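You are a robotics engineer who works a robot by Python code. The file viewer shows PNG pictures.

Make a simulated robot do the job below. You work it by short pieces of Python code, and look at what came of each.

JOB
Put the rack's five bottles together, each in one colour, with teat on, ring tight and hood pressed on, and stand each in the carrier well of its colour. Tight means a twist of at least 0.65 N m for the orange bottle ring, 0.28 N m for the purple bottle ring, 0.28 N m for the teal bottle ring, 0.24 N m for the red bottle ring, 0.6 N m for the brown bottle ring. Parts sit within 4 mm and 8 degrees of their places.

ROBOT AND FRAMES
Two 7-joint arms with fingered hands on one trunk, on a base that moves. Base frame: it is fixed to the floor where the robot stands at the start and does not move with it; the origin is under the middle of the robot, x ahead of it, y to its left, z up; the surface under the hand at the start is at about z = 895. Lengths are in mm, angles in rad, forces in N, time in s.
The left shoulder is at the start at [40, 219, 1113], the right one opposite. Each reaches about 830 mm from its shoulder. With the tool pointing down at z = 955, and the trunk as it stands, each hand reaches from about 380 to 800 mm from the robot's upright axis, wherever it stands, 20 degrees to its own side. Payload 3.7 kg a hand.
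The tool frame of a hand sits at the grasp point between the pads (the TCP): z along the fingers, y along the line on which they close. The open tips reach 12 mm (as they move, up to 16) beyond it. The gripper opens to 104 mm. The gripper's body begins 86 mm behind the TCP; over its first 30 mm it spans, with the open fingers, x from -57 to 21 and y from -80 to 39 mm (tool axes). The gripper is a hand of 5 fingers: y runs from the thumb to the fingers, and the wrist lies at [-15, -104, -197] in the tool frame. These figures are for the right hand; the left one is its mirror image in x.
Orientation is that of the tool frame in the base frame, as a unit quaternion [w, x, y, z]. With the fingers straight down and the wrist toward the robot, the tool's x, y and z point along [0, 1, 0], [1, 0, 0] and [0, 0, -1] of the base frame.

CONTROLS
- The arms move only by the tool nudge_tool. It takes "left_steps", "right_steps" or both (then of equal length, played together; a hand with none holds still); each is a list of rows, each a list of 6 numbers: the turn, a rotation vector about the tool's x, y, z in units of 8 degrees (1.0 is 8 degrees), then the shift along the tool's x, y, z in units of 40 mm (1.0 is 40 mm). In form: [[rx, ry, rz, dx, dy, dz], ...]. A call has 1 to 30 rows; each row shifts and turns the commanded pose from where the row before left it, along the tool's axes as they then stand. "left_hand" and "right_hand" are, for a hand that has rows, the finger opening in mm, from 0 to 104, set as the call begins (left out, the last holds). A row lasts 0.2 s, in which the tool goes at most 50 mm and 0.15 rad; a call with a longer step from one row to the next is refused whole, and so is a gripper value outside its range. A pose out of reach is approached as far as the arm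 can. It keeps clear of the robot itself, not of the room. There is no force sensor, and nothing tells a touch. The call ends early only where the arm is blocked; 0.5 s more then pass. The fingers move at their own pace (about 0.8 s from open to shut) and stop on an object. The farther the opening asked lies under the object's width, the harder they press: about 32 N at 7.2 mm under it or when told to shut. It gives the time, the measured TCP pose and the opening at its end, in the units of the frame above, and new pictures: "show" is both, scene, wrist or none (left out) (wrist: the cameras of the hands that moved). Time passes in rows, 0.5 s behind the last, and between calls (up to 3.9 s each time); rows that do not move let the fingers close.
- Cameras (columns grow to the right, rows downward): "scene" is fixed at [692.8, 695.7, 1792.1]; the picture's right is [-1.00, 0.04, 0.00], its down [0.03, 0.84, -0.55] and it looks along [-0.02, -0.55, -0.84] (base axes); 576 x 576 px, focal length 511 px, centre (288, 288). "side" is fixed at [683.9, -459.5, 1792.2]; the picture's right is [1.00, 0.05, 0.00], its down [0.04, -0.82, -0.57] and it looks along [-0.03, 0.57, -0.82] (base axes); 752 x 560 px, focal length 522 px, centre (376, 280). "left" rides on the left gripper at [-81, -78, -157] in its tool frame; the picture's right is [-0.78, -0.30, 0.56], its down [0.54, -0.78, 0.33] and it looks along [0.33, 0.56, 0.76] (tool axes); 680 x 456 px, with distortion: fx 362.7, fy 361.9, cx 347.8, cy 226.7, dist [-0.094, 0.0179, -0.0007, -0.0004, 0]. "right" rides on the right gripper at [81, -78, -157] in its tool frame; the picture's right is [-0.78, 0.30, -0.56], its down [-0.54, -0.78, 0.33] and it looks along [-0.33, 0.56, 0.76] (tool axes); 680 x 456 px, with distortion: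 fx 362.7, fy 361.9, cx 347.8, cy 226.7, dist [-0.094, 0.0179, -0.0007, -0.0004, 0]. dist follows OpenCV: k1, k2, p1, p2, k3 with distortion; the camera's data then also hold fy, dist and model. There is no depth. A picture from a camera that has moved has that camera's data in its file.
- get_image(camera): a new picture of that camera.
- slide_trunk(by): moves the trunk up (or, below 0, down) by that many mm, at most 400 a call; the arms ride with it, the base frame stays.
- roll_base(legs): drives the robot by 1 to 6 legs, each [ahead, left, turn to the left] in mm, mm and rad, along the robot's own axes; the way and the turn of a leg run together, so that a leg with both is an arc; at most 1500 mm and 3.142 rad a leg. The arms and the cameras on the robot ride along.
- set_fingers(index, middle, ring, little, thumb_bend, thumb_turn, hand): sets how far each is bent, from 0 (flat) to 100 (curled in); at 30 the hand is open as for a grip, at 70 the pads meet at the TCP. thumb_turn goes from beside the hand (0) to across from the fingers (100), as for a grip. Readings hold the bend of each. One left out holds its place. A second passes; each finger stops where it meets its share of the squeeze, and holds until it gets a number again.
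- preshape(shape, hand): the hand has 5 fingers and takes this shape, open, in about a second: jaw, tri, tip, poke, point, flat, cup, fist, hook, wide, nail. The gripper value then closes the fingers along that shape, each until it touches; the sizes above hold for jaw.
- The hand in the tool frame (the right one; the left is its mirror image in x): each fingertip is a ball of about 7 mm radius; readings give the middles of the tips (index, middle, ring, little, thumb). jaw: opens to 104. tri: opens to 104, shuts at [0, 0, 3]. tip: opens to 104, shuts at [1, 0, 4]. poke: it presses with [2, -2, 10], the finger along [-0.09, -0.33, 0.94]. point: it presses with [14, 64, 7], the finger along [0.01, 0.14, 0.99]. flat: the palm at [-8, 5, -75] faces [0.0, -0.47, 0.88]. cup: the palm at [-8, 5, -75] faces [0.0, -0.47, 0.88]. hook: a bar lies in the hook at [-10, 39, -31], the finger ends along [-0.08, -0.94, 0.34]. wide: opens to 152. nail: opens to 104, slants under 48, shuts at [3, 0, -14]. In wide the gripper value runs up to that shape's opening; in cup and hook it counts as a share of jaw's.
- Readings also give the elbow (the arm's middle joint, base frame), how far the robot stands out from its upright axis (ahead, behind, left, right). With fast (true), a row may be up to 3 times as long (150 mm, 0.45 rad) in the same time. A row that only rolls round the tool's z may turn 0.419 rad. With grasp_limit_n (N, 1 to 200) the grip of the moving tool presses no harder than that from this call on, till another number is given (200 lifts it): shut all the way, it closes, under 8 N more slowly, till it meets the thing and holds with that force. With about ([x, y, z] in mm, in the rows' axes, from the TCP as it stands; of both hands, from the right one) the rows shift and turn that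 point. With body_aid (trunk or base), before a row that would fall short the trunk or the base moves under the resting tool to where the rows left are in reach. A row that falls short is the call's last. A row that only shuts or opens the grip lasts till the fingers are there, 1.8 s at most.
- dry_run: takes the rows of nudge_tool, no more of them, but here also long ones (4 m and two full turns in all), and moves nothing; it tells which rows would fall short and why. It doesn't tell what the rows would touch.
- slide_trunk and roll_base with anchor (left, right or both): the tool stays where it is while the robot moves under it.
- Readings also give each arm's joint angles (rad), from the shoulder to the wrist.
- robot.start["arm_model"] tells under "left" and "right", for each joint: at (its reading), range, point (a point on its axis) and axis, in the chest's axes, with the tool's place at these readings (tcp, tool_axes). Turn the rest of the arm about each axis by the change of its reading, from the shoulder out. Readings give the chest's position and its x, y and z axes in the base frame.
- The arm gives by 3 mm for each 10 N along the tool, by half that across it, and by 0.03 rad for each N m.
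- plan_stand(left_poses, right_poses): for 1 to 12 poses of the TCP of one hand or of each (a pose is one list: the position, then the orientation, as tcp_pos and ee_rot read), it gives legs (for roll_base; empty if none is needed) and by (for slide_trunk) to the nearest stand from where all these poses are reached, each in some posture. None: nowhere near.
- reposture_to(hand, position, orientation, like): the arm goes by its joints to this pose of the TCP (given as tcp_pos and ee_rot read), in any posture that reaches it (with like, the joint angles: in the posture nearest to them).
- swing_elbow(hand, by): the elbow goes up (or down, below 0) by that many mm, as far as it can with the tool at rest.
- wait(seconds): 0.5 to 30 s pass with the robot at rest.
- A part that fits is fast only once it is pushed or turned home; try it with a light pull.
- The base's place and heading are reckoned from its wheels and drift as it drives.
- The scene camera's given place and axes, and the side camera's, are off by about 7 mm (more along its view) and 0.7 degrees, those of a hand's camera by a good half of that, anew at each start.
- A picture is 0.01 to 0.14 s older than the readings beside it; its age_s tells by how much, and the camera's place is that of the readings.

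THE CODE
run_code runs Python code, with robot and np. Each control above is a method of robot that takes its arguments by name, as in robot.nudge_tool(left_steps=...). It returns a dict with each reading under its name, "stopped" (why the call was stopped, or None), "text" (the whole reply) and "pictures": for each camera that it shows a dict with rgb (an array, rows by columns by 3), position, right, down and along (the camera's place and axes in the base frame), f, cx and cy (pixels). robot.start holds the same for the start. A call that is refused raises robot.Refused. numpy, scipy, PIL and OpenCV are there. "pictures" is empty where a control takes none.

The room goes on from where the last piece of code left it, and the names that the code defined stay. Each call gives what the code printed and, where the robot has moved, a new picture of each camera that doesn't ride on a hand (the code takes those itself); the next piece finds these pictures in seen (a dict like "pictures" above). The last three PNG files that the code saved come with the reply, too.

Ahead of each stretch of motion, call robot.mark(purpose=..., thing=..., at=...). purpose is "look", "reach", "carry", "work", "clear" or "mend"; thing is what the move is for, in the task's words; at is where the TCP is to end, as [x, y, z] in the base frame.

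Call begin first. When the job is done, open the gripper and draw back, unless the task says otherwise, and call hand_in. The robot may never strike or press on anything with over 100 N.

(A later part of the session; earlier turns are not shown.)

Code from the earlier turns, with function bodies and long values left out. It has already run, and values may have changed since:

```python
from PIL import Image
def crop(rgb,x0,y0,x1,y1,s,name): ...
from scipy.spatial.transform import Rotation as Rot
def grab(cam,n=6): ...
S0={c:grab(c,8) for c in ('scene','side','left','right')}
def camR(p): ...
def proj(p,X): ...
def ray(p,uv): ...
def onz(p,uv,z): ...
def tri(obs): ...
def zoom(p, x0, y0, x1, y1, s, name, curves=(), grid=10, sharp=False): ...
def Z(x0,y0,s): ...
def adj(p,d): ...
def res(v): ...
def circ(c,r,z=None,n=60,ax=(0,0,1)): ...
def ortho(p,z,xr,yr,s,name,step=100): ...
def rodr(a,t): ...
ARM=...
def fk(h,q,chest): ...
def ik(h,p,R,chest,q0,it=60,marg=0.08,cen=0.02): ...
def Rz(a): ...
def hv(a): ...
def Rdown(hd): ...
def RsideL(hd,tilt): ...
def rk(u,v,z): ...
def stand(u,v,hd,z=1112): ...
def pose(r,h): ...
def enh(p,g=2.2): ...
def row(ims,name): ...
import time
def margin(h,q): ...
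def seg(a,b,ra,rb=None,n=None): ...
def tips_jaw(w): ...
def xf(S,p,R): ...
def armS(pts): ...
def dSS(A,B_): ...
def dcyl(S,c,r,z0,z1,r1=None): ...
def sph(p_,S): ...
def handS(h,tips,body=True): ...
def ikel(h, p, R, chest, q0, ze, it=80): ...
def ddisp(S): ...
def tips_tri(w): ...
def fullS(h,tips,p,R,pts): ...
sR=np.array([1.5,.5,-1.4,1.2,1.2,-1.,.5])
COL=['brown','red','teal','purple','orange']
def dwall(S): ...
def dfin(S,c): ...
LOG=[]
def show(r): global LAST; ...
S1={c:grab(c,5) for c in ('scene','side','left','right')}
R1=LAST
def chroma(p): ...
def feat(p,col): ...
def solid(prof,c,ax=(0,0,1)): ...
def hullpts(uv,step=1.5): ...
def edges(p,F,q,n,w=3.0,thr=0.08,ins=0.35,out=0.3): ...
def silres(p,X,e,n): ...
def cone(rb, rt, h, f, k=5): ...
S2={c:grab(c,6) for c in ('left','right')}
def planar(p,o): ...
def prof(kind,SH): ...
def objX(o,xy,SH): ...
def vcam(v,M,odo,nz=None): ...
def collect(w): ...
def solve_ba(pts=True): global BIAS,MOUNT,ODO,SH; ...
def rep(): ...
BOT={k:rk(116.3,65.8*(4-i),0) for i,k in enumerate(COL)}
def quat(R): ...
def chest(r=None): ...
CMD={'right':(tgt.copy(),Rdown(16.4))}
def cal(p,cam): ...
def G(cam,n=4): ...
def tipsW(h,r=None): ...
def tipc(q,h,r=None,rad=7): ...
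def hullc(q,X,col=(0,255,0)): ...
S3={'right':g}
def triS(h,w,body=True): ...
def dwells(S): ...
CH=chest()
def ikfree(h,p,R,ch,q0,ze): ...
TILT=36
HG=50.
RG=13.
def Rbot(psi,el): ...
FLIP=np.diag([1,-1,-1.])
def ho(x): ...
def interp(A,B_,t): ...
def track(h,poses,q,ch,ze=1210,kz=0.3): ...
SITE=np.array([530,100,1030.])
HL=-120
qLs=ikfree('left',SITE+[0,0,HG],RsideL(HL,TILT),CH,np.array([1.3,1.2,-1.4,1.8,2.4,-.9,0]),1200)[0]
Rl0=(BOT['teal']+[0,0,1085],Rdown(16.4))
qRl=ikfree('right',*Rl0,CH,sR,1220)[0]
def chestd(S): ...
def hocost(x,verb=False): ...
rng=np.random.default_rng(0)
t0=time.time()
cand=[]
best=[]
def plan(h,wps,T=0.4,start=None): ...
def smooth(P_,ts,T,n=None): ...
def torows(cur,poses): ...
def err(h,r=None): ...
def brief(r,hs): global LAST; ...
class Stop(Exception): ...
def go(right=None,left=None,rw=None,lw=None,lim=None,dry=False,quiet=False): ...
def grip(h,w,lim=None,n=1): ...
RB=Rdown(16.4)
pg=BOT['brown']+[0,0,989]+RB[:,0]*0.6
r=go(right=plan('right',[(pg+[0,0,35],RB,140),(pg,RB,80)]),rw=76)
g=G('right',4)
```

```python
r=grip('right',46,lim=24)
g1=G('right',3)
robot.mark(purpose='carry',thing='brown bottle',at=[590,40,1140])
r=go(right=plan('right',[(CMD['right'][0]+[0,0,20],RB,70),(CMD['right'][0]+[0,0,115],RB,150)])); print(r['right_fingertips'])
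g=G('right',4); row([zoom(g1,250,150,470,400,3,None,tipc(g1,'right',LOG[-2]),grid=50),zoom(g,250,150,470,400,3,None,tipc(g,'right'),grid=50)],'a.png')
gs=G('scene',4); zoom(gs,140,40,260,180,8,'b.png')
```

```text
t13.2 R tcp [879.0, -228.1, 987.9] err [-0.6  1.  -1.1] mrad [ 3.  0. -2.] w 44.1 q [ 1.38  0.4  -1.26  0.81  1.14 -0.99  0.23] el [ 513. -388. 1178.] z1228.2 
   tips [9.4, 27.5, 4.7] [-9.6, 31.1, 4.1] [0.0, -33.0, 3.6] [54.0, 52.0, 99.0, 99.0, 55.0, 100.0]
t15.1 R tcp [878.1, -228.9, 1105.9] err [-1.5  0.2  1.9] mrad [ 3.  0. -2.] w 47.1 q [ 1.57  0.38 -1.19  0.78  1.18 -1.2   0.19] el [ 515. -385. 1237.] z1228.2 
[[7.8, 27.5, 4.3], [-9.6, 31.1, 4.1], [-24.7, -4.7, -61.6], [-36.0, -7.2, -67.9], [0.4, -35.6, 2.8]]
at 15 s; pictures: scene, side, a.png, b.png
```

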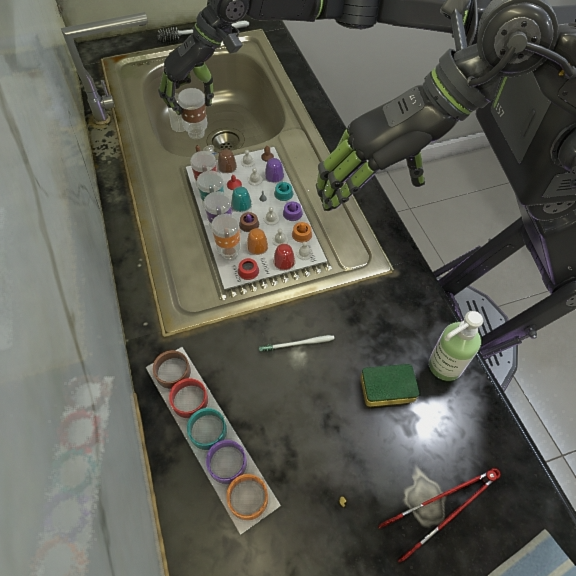

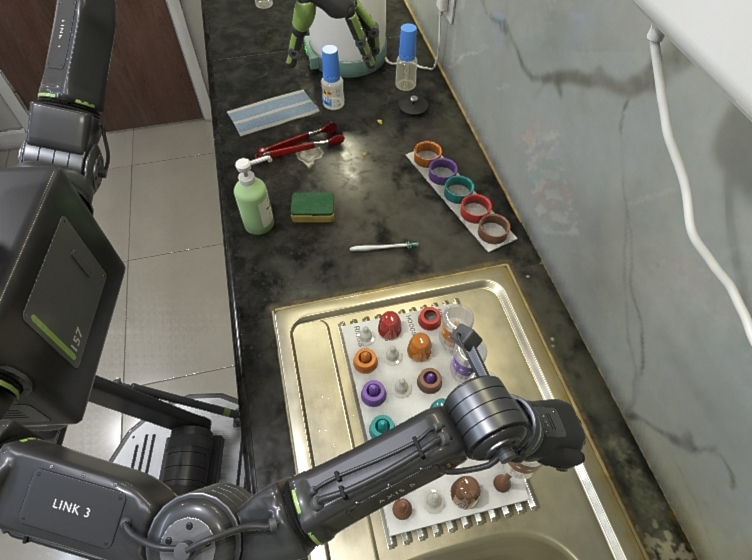

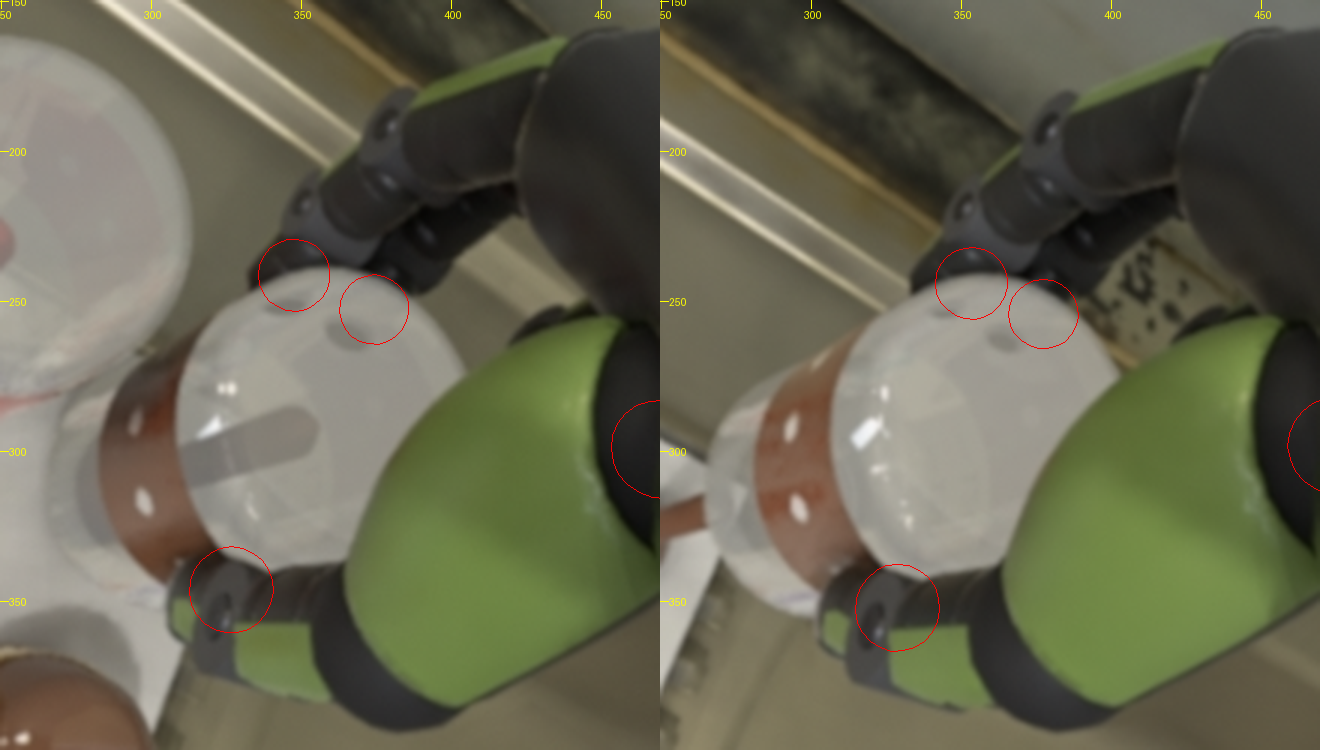

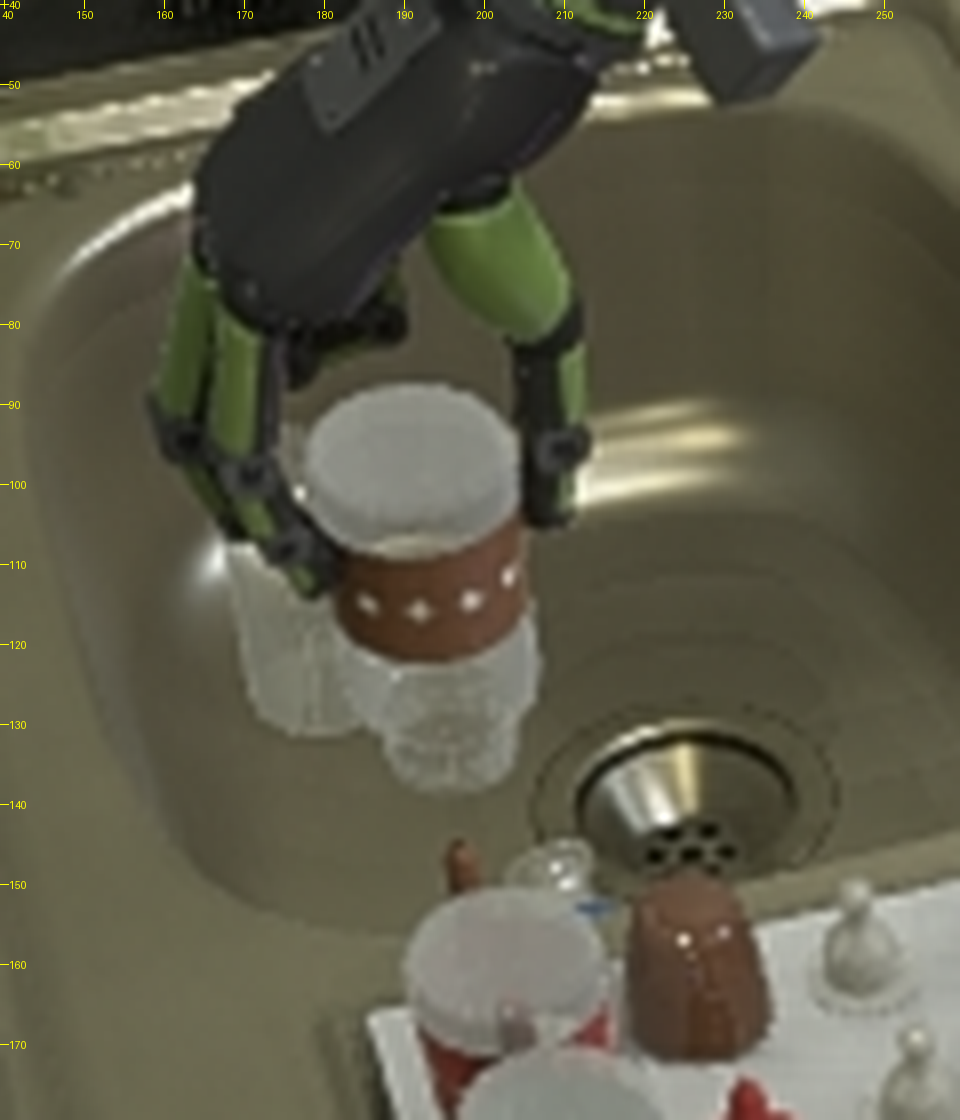

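```python
BPROF=np.array([(25,0),(27.7,2),(28.6,5),(28.3,10),(27,25),(26.3,40),(27,55),(27.5,65),(27,71),(24,77),(19,82),(18,84),(18,99)],float)
def outline(q,prof_,c,ax,col=(0,255,0)):
    ax=np.array(ax,float); c=np.array(c,float); L=[];Rr=[]
    for r_,h_ in prof_:
        o=c+ax*h_; d=q['position']-o; d-=ax*(d@ax); D=np.linalg.norm(d); d/=D; s=np.cross(ax,d); k=min(r_/D,1); m=np.sqrt(1-k*k)
        L.append(o+r_*(k*d+m*s)); Rr.append(o+r_*(k*d-m*s))
    return [(np.array(L),col),(np.array(Rr),col)]
def botcv(q,c,ax):
    ax=np.array(ax,float)
    return outline(q,BPROF,c,ax)+[circ(c+ax*h_,np.interp(h_,BPROF[:,1],BPROF[:,0]),ax=ax) for h_ in (3,BPROF[-1,1])]+[(circ(c+ax*h_,np.interp(h_,BPROF[:,1],BPROF[:,0]),ax=ax),(0,200,255)) for h_ in BAND]
BAND=[10,42]
p,R=pose(LAST,'right'); c=p+R@[0,-3,-14]; ax=R[:,2]
g=G('right',8); gs=G('scene',8); gd=G('side',8)
def en(q,k=2.0): 
    return enh(q,k)
row([zoom(en(gs),165,75,220,150,12,None),zoom(en(gs),165,75,220,150,12,None,botcv(gs,c,ax))],'a.png')
row([zoom(g,255,225,415,365,4,None),zoom(g,255,225,415,365,4,None,botcv(g,c,ax))],'b.png')
```

```text
at 15 s; pictures: a.png, b.png
```

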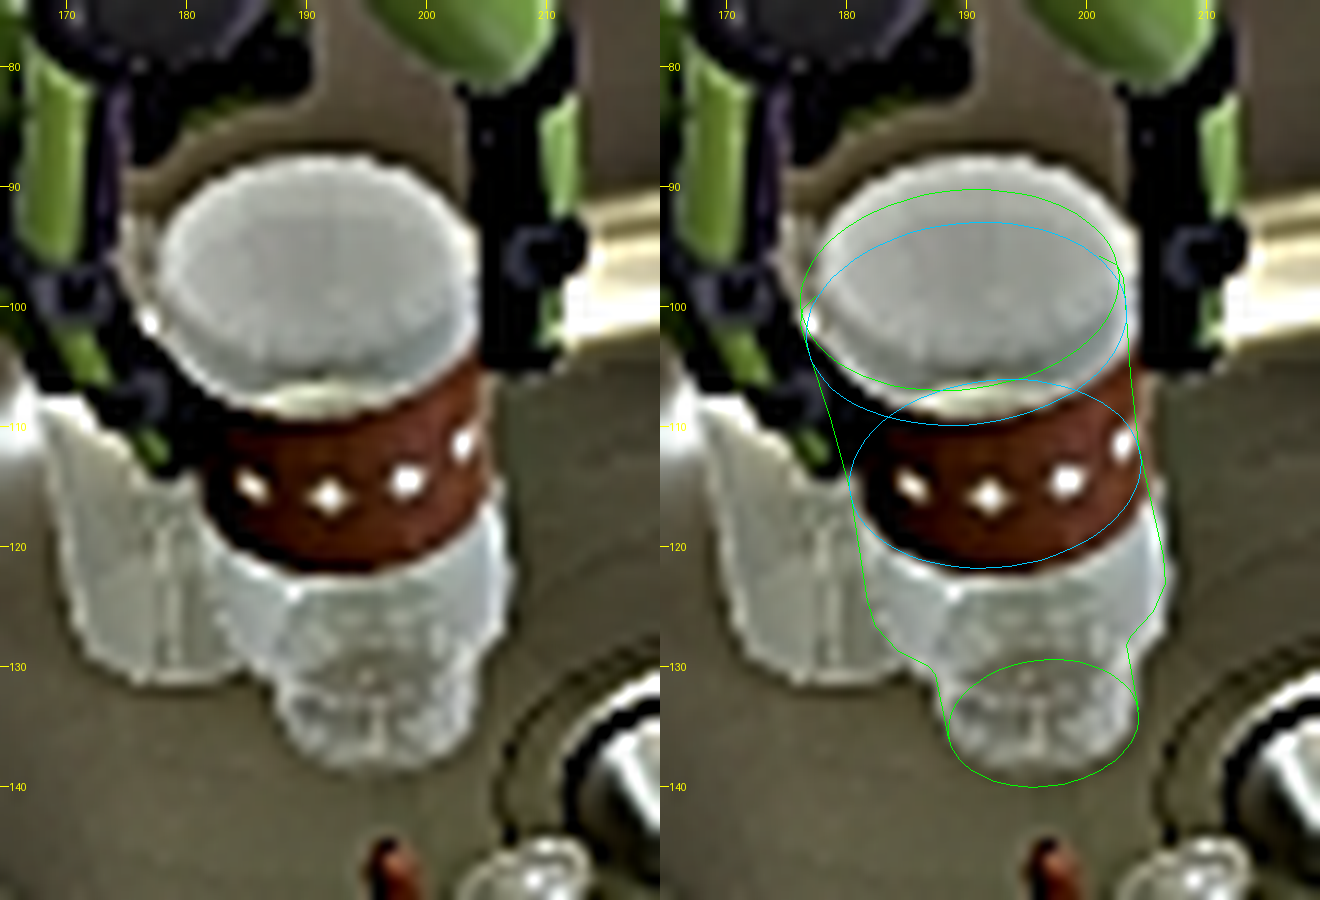

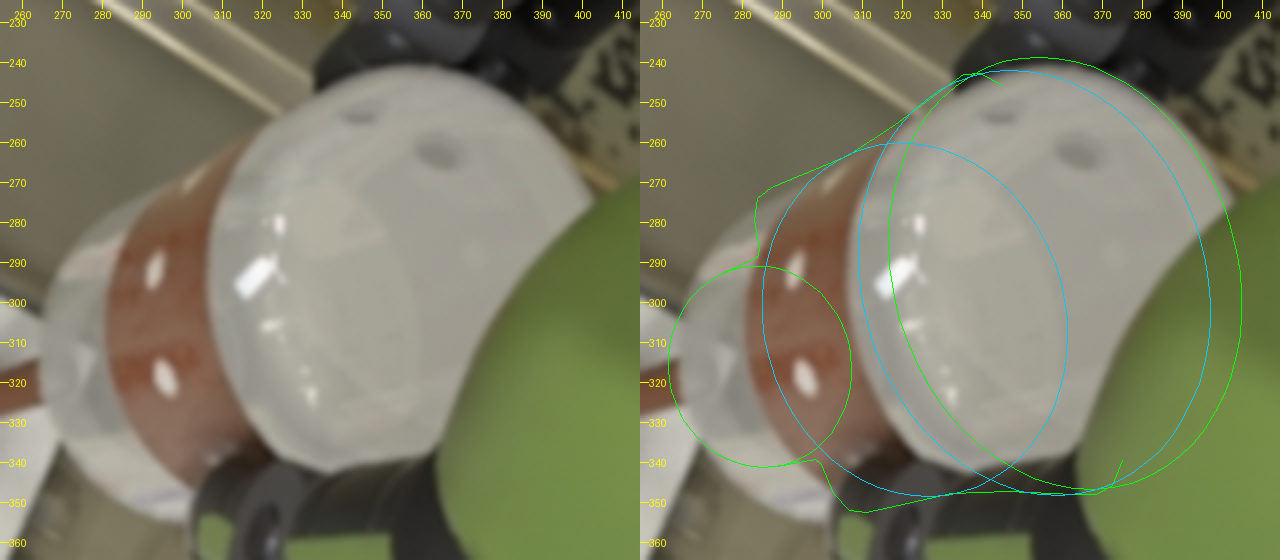

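```python
HOX=np.array([590,35,1150,40,0,-66,-57.]); hocost(HOX,True)
HR,HLp=ho(HOX)
Lpre=(HLp[0]-HLp[1][:,2]*95,HLp[1]); print(HR[0],HLp[0],Lpre[0])
qL,e,pts=ikfree('left',*Lpre,CH,np.array([1.65,1.16,-1.6,1.73,2.56,-1.09,1.86]),1215); print(qL,e,pts[3])
q0=np.array(LAST['left_joint angles'])
for t in np.linspace(0,1,9):
    q=q0+(qL-q0)*t; pp,RR,pts,_=fk('left',q,CH); S=np.vstack([armS(pts),xf(triS('left',102),pp,RR)])
    print(round(t,2),pp.round(),pts[3].round(),'disp',round(ddisp(S)),'zmin',round((S[:,2]-S[:,3]).min()),'wall',round(dwall(S)))
PR=plan('right',[(HR[0],HR[1],200,0.7)])
Q,e,_=track('right',PR,np.array(LAST['right_joint angles']),CH); print(len(PR),e); print(Q[::3])
for p,R in PR[::2]:
    S=np.vstack([xf(triS('right',56),p,R),seg(p-R[:,2]*0,p+R[:,2]*70,30)]); print(p.round(),round((S[:,2]-S[:,3]).min()),round(dwall(S)),end=' | ')
go(right=PR,dry=True);
```

```text
[ 590.   35. 1150.   40.    0.  -66.  -57.] c 5.43 d 13 zmin 1082 chest 91 disp 105 mg 0.31 
   R [ 1.74  0.43 -1.66  2.12  0.81 -0.85 -1.45] L [ 1.64  0.99 -1.65  1.6   2.55 -1.03  1.82]
[ 599.96   43.36 1150.  ] [ 628.3    67.14 1150.  ] [ 622.04  161.47 1140.63]
[ 1.48  1.1  -1.44  1.43  2.51 -1.3   1.7 ] 3.542255190174429e-13 [ 296.13  411.84 1215.  ]
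0.0 [ 577.  250. 1344.] [ 221.  361. 1432.] disp 238 zmin 1170 wall 328
0.12 [ 546.  325. 1333.] [ 170.  388. 1404.] disp 240 zmin 1170 wall 337
0.25 [ 521.  376. 1302.] [ 136.  410. 1363.] disp 228 zmin 1170 wall 353
0.38 [ 513.  396. 1259.] [ 122.  427. 1314.] disp 201 zmin 1170 wall 362
0.5 [ 524.  387. 1215.] [ 130.  437. 1266.] disp 156 zmin 1161 wall 359
0.62 [ 549.  351. 1179.] [ 157.  441. 1227.] disp 118 zmin 1117 wall 351
0.75 [ 579.  295. 1156.] [ 199.  438. 1203.] disp 108 zmin 1086 wall 308
0.88 [ 605.  228. 1145.] [ 248.  428. 1199.] disp 104 zmin 1069 wall 271
1.0 [ 622.  161. 1141.] [ 296.  412. 1215.] disp 95 zmin 1063 wall 247
25 0.01778799963536146
[[ 1.56  0.38 -1.18  0.81  1.16 -1.19  0.17]
 [ 1.51  0.48 -1.23  1.2   1.02 -1.17  0.14]
 [ 1.5   0.54 -1.29  1.5   0.89 -1.15  0.04]
 [ 1.51  0.56 -1.36  1.73  0.77 -1.12 -0.12]
 [ 1.52  0.56 -1.43  1.9   0.67 -1.08 -0.32]
 [ 1.54  0.55 -1.49  2.02  0.62 -1.03 -0.58]
 [ 1.57  0.52 -1.53  2.09  0.64 -0.97 -0.89]
 [ 1.6   0.48 -1.55  2.12  0.72 -0.94 -1.27]
 [ 1.59  0.43 -1.51  2.12  0.82 -0.96 -1.58]]
[ 876. -226. 1105.] 1005 188 | [ 855. -205. 1108.] 1009 206 | [ 831. -182. 1112.] 1017 229 | [ 807. -158. 1116.] 1027 242 | [ 782. -134. 1120.] 1039 249 | [ 758. -111. 1124.] 1051 255 | [ 734.  -87. 1128.] 1065 263 | [ 709.  -63. 1132.] 1078 272 | [ 685.  -40. 1136.] 1091 284 | [ 661.  -16. 1140.] 1102 297 | [ 636.    8. 1144.] 1103 314 | [ 612.   32. 1148.] 1099 334 | [ 600.   43. 1150.] 1097 344 | every row is in reach
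right fingertips at the last pose, as now bent (base frame): [[600.0, 49.0, 1122.0], [589.0, 62.0, 1127.0], [539.0, 19.0, 1165.0], [529.0, 22.0, 1172.0], [612.0, 34.0, 1181.0]]
at 15 s; pictures: scene, side
```

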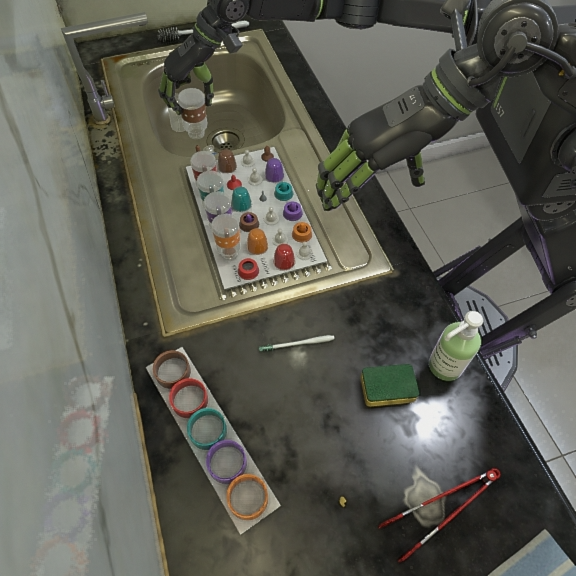

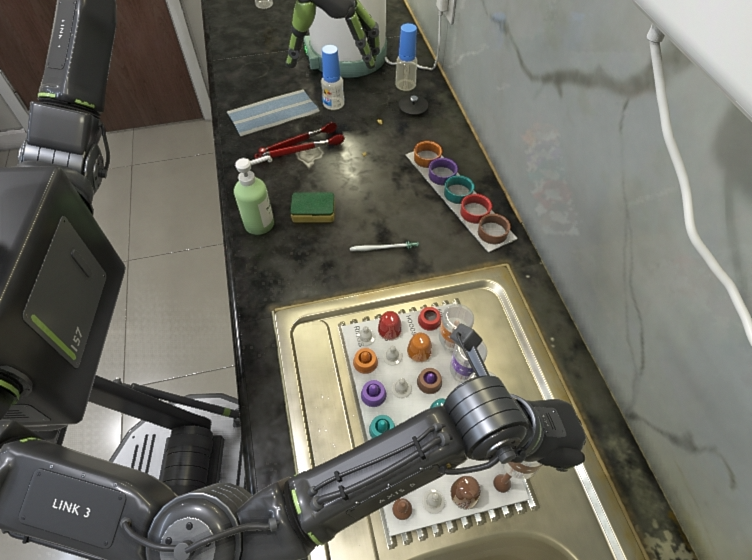

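```python
print(HR[0]+HR[1]@np.array(LAST['right_fingertips'][0]))
robot.mark(purpose='reach',thing='brown bottle (left hand takes it over)',at=list(HLp[0]))
r=robot.preshape(shape='tri',hand='left'); LAST=r
r=robot.reposture_to(hand='left',position=list(Lpre[0]),orientation=quat(Lpre[1]),like=list(qL)); CMD['left']=Lpre; brief(r,['left'])
robot.mark(purpose='carry',thing='brown bottle',at=list(HR[0]))
def toHO():
    m=interp(CMD['right'],HR,0.2); return plan('right',[(np.r_[m[0][:2],1145],m[1],200,0.7),(HR[0],HR[1],200,0.7)])
r=go(right=toHO()); print(r['right_fingertips'])
```

```text
[ 600.01   49.98 1121.86]
t20.8 L tcp [623.0, 162.2, 1139.6] err [ 1.   0.7 -1. ] mrad [-3. -1. -2.] w 102.3 q [ 1.46  1.11 -1.4   1.44  2.5  -1.3   1.72] el [ 288.  411. 1210.] z1221.0 
t26.3 R tcp [599.4, 42.2, 1149.2] err [-0.6 -1.2 -0.8] mrad [-3. -4. -0.] w 47.4 q [ 1.96  0.4  -1.85  2.13  0.79 -0.72 -1.26] el [ 495. -397. 1326.] z1221.6 
[[9.6, 27.3, 4.1], [-8.0, 29.6, 3.4], [-25.1, -4.9, -64.2], [-37.0, -6.2, -69.1], [0.4, -35.6, 2.8]]
at 26 s; pictures: scene, side
```

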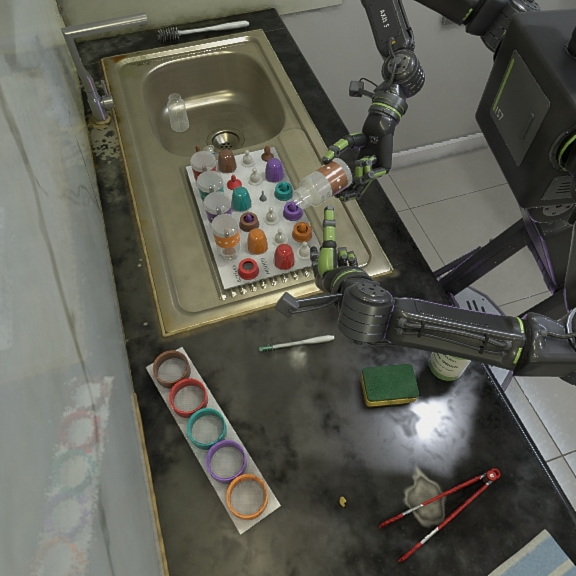

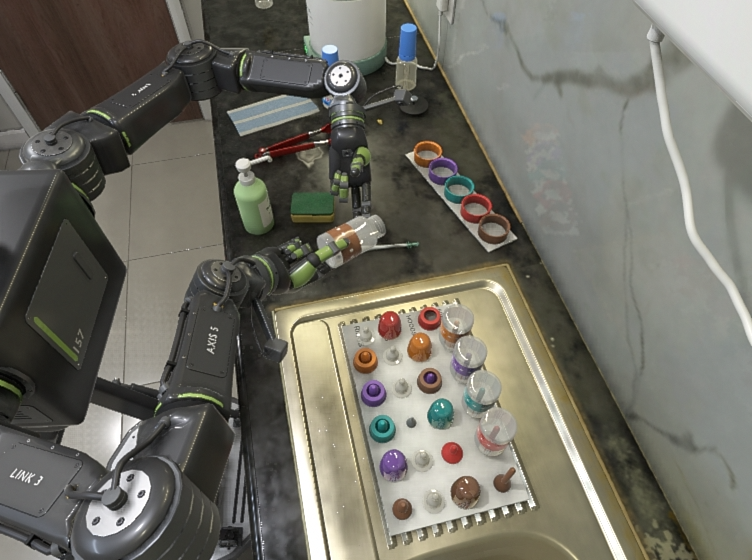

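```python
def G4(n=6,which=('scene','side','left','right')): return {c:G(c,n) for c in which}
def around(q,X,half,size,curves=(),e=None,grid=20):
    u,v=proj(q,X)[0]; d=(np.array(X)-q['position'])@q['along']; hp=half*q['f']/d; s=max(1,int(round(size/(2*hp))))
    return zoom(q if e is None else enh(q,e),u-hp,v-hp,u+hp,v+hp,s,None,curves,grid=grid)
def col_(ims,name):
    W=max(i.width for i in ims);H=sum(i.height for i in ims); o=Image.new('RGB',(W,H)); y=0
    for i in ims: o.paste(i,(0,y)); y+=i.height
    o.save(name)
def grid2(ims,name):
    w=max(i.width for i in ims);h=max(i.height for i in ims); o=Image.new('RGB',(2*w,h*((len(ims)+1)//2)))
    for k,i in enumerate(ims): o.paste(i,(k%2*w,k//2*h))
    o.save(name)
V=G4(8); S4=V; R4=LAST
p,R=pose(LAST,'right'); c=p+R@[0,-3,-17]; ax=R[:,2]
grid2([around(V[k],c+ax*50,72,700,botcv(V[k],c,ax)) for k in V],'a.png')
grid2([around(V[k],c+ax*50,72,700,e=1.6) for k in V],'b.png')
```

```text
at 26 s; pictures: a.png, b.png
```

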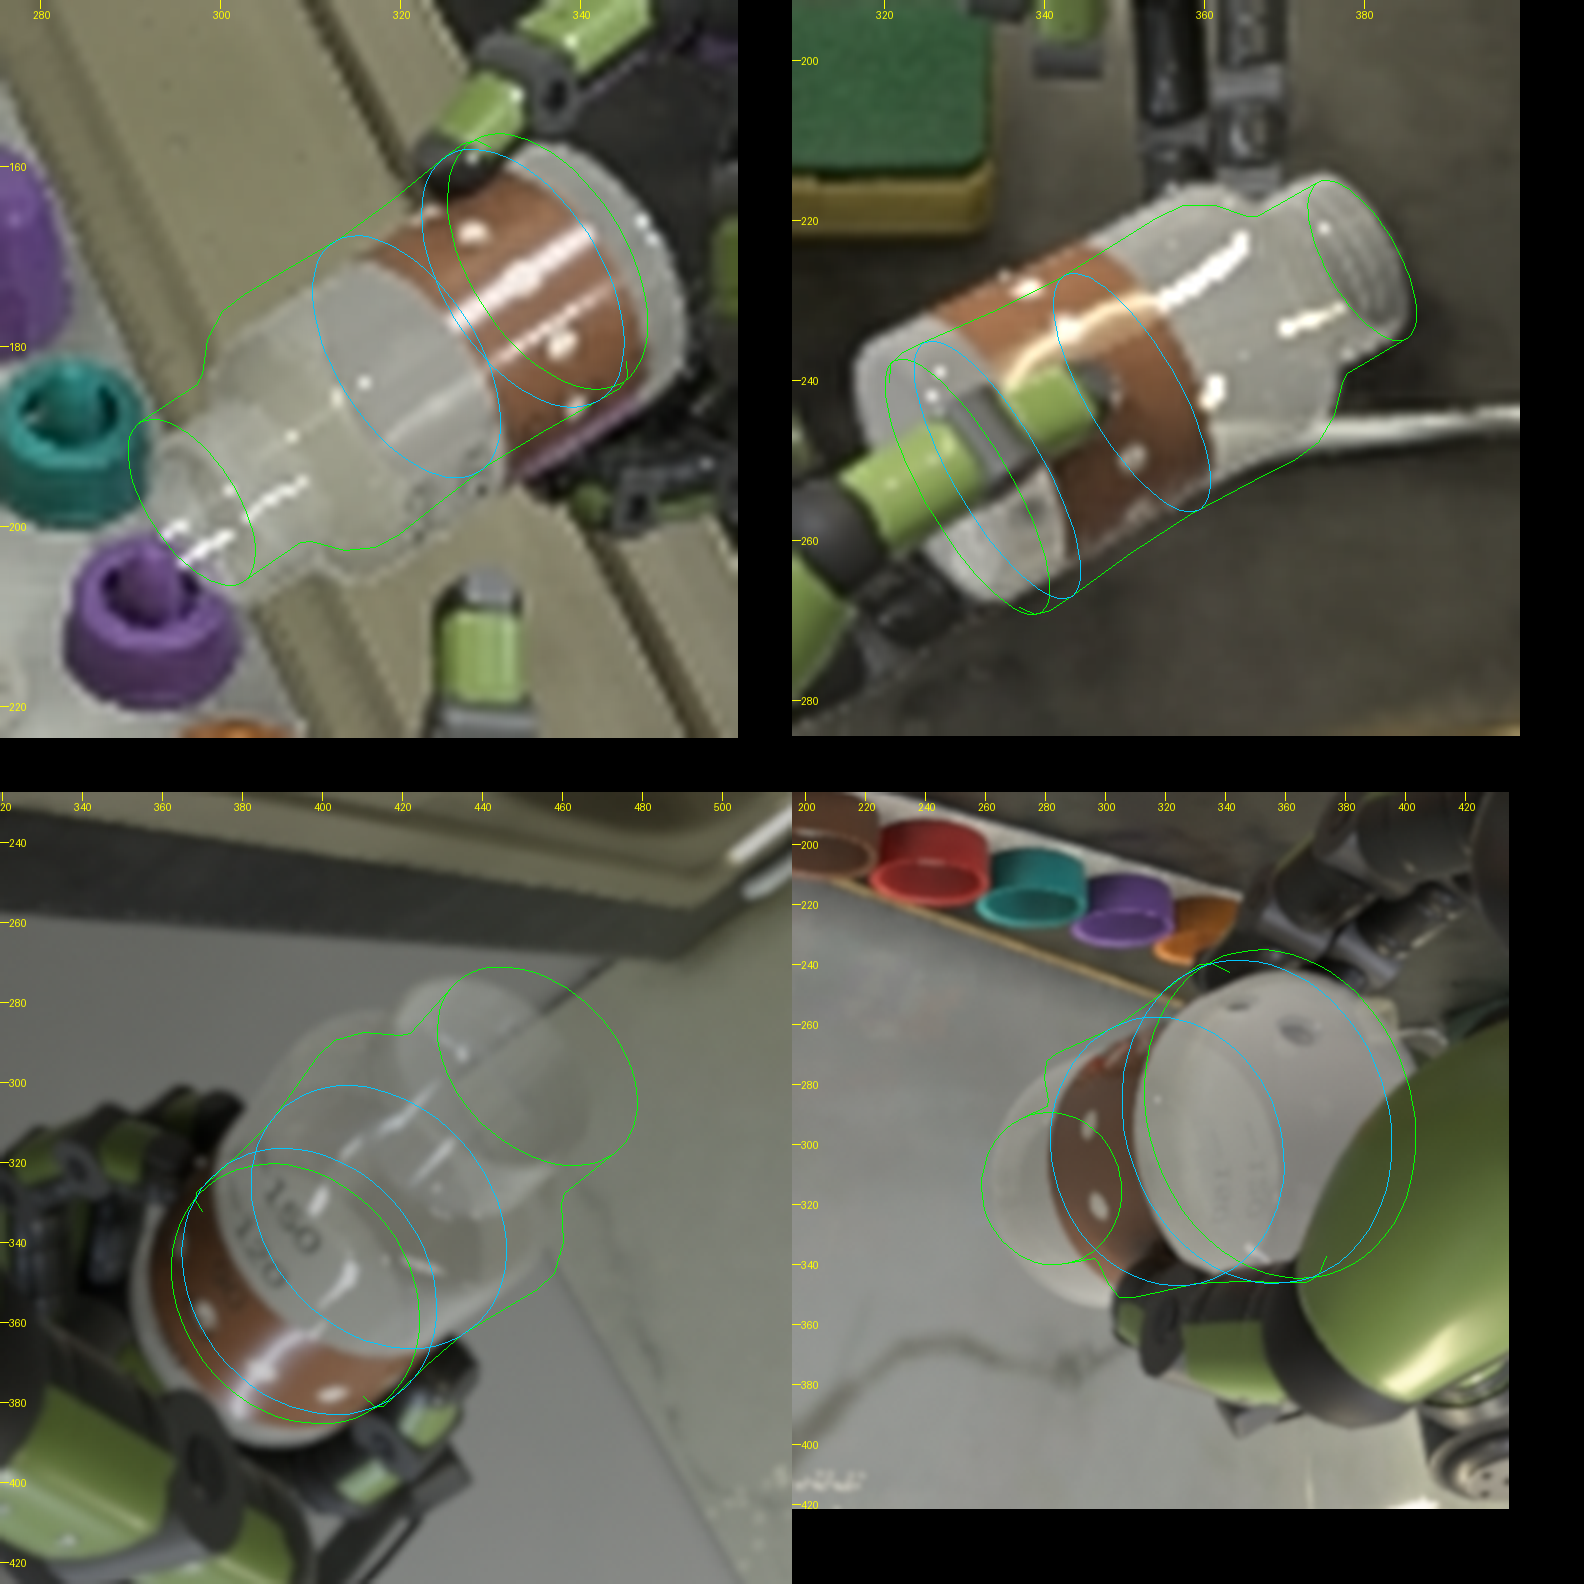

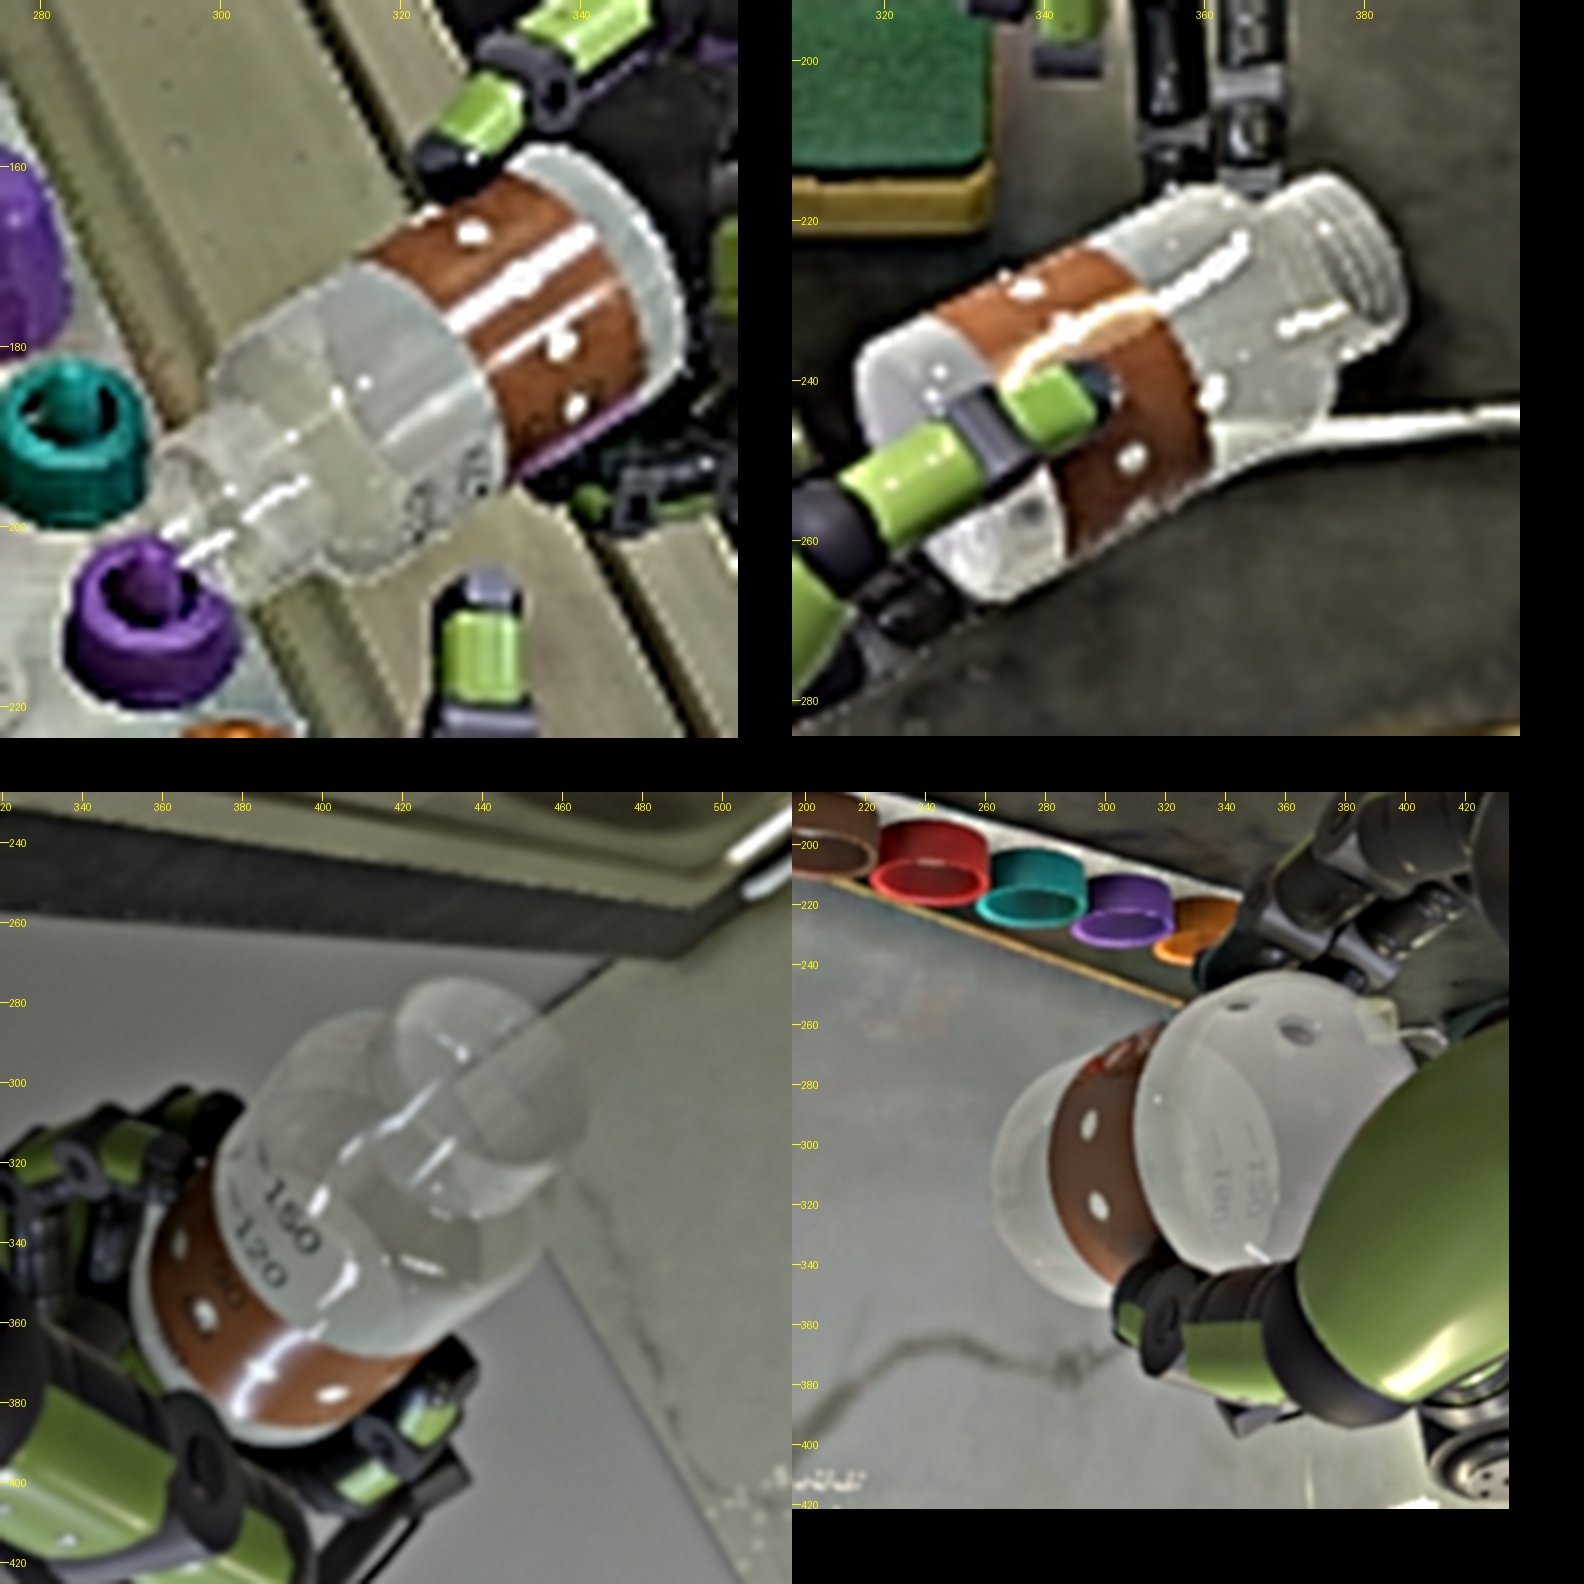

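```python
# nominal camera mounts, to read the settled TCP pose from a picture
NOM={}
for h in ('left','right'):
    sx=1 if h=='right' else -1; Ms=[]
    for pp_,rr_ in ((robot.start['pictures'][h],robot.start),):
        p,R=pose(rr_,h); NOM[h]=(R.T@(pp_['position']-p),Rot.from_matrix(R.T@camR(pp_).T).as_matrix())
    print(h,NOM[h][0],NOM[h][1].T.round(3).tolist())
def tcp_of(q):
    raw=q['raw']; h=q['cam']; R=Rot.from_matrix(camR(raw).T@NOM[h][1].T).as_matrix(); return raw['position']-R@NOM[h][0],R
for h in('left','right'):
    p,R=tcp_of(V[h]); p2,R2=pose(LAST,h); print(h,p-p2,1e3*Rot.from_matrix(R@R2.T).as_rotvec())
print(robot.get_image(camera='left').keys())
M,e=tri([(V['side'],(379.3,224.8)),(V['left'],(442.5,296.5)),(V['scene'],(298.3,199.8))]); p,R=tcp_of(V['right']); print(M,e,R.T@(M-p))
```

```text
left [ -82.42  -79.42 -157.37] [[-0.777, -0.295, 0.556], [0.534, -0.777, 0.334], [0.334, 0.556, 0.761]]
right [  82.6   -78.54 -156.28] [[-0.777, 0.296, -0.556], [-0.535, -0.776, 0.334], [-0.332, 0.557, 0.761]]
left [-1.69 -1.18 -1.71] [-1.01 -1.15  0.72]
right [-2.95  0.86  0.61] [3.47 0.6  1.19]
dict_keys(['stopped', 'text', 'taken', 'pictures'])
[ 659.83   97.26 1149.42] [1.537357849641729, 4.999290772134224, 0.39623627403687006] [-0.36  0.9  83.39]
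at 26 s; pictures: none, as the robot has not moved
```

```python
pairs=[('left',robot.start['pictures']['left'],robot.start),('right',robot.start['pictures']['right'],robot.start),('left',S0['left'],robot.start),('right',S0['right'],robot.start),('left',S1['left'],R1),('right',S1['right'],R1),('left',S2['left'],LOG[2]),('right',S2['right'],LOG[2]),('right',S3['right']['raw'],LOG[3]),('left',V['left']['raw'],R4),('right',V['right']['raw'],R4)]
for h,pp_,rr_ in pairs:
    p,R=pose(rr_,h); print(h,rr_['t'],R.T@(pp_['position']-p),1e3*Rot.from_matrix(R.T@camR(pp_).T@NOM[h][1].T).as_rotvec())
print([robot.get_image(camera='right')['pictures']['right']['position'] for i in range(3)])
for r in LOG[-8:]:
    ch=chest(r); print(r['t'],[ (fk(h,r[h+'_joint angles'],ch)[0]-pose(r,h)[0]).round(1) for h in('left','right')],r['left_tcp_pos'],r['chest position'])
```

```text
left 0.0 [ -82.42  -79.42 -157.37] [-0.  0.  0.]
right 0.0 [  82.6   -78.54 -156.28] [-0. -0.  0.]
left 0.0 [ -82.42  -79.42 -157.37] [-0.  0.  0.]
right 0.0 [  82.6   -78.54 -156.28] [-0. -0.  0.]
left 4.0 [ -81.74  -79.74 -157.19] [ 2.67  0.53 -1.02]
right 4.0 [  80.2   -78.51 -157.76] [ 0.13 -0.12 -0.72]
left 4.9 [ -82.38  -78.46 -156.77] [ 1.02  0.23 -0.24]
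right 4.9 [  81.99  -78.37 -157.82] [0.6  0.94 2.05]
right 10.3 [  81.39  -78.66 -156.  ] [ 1.76 -4.79  2.09]
left 26.3 [ -80.33  -77.68 -156.63] [ 1.04 -0.69  1.15]
right 26.3 [  80.56  -77.57 -157.92] [ 1.08 -1.84  3.04]
[array([ 546.6, -140.7, 1183.9]), array([ 546.6, -140.7, 1183.9]), array([ 546.6, -140.7, 1183.9])]
4.0 [array([-4.1, -0.3,  0.9]), array([-1.3, -2.3,  2.5])] [581.9, 248.6, 1341.8] [147.9, -99.3, 1227.2]
4.9 [array([-0.9, -1.5,  1.7]), array([-1.1, -1.7,  2.3])] [578.6, 250.3, 1342.2] [147.8, -99.4, 1227.5]
10.3 [array([-2.1, -0.2, -0.5]), array([-1.1, -1.3, -0.3])] [579.2, 250.1, 1342.3] [147.5, -97.8, 1227.6]
11.9 [array([-0.5, -2. ,  2.1]), array([ 0.4, -2.1,  2.4])] [579.5, 250.2, 1342.3] [149.2, -99.3, 1228.2]
13.2 [array([-0.5, -2. ,  2.3]), array([ 0.3, -2.2,  2.3])] [579.4, 250.2, 1342.2] [149.1, -99.3, 1228.2]
15.1 [array([-0.5, -2. ,  2.4]), array([-0.4, -0. ,  1.4])] [579.5, 250.3, 1342.1] [149.2, -99.2, 1228.2]
20.8 [array([-2.6, -1.4,  1.8]), array([-1.9,  0.1,  1.4])] [623.0, 162.2, 1139.6] [148.1, -97.9, 1221.0]
26.3 [array([-2.6, -1.6,  2.8]), array([-3.1, -0.8,  2.4])] [623.1, 162.3, 1139.7] [147.1, -98.2, 1221.6]
at 26 s; pictures: none, as the robot has not moved
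```

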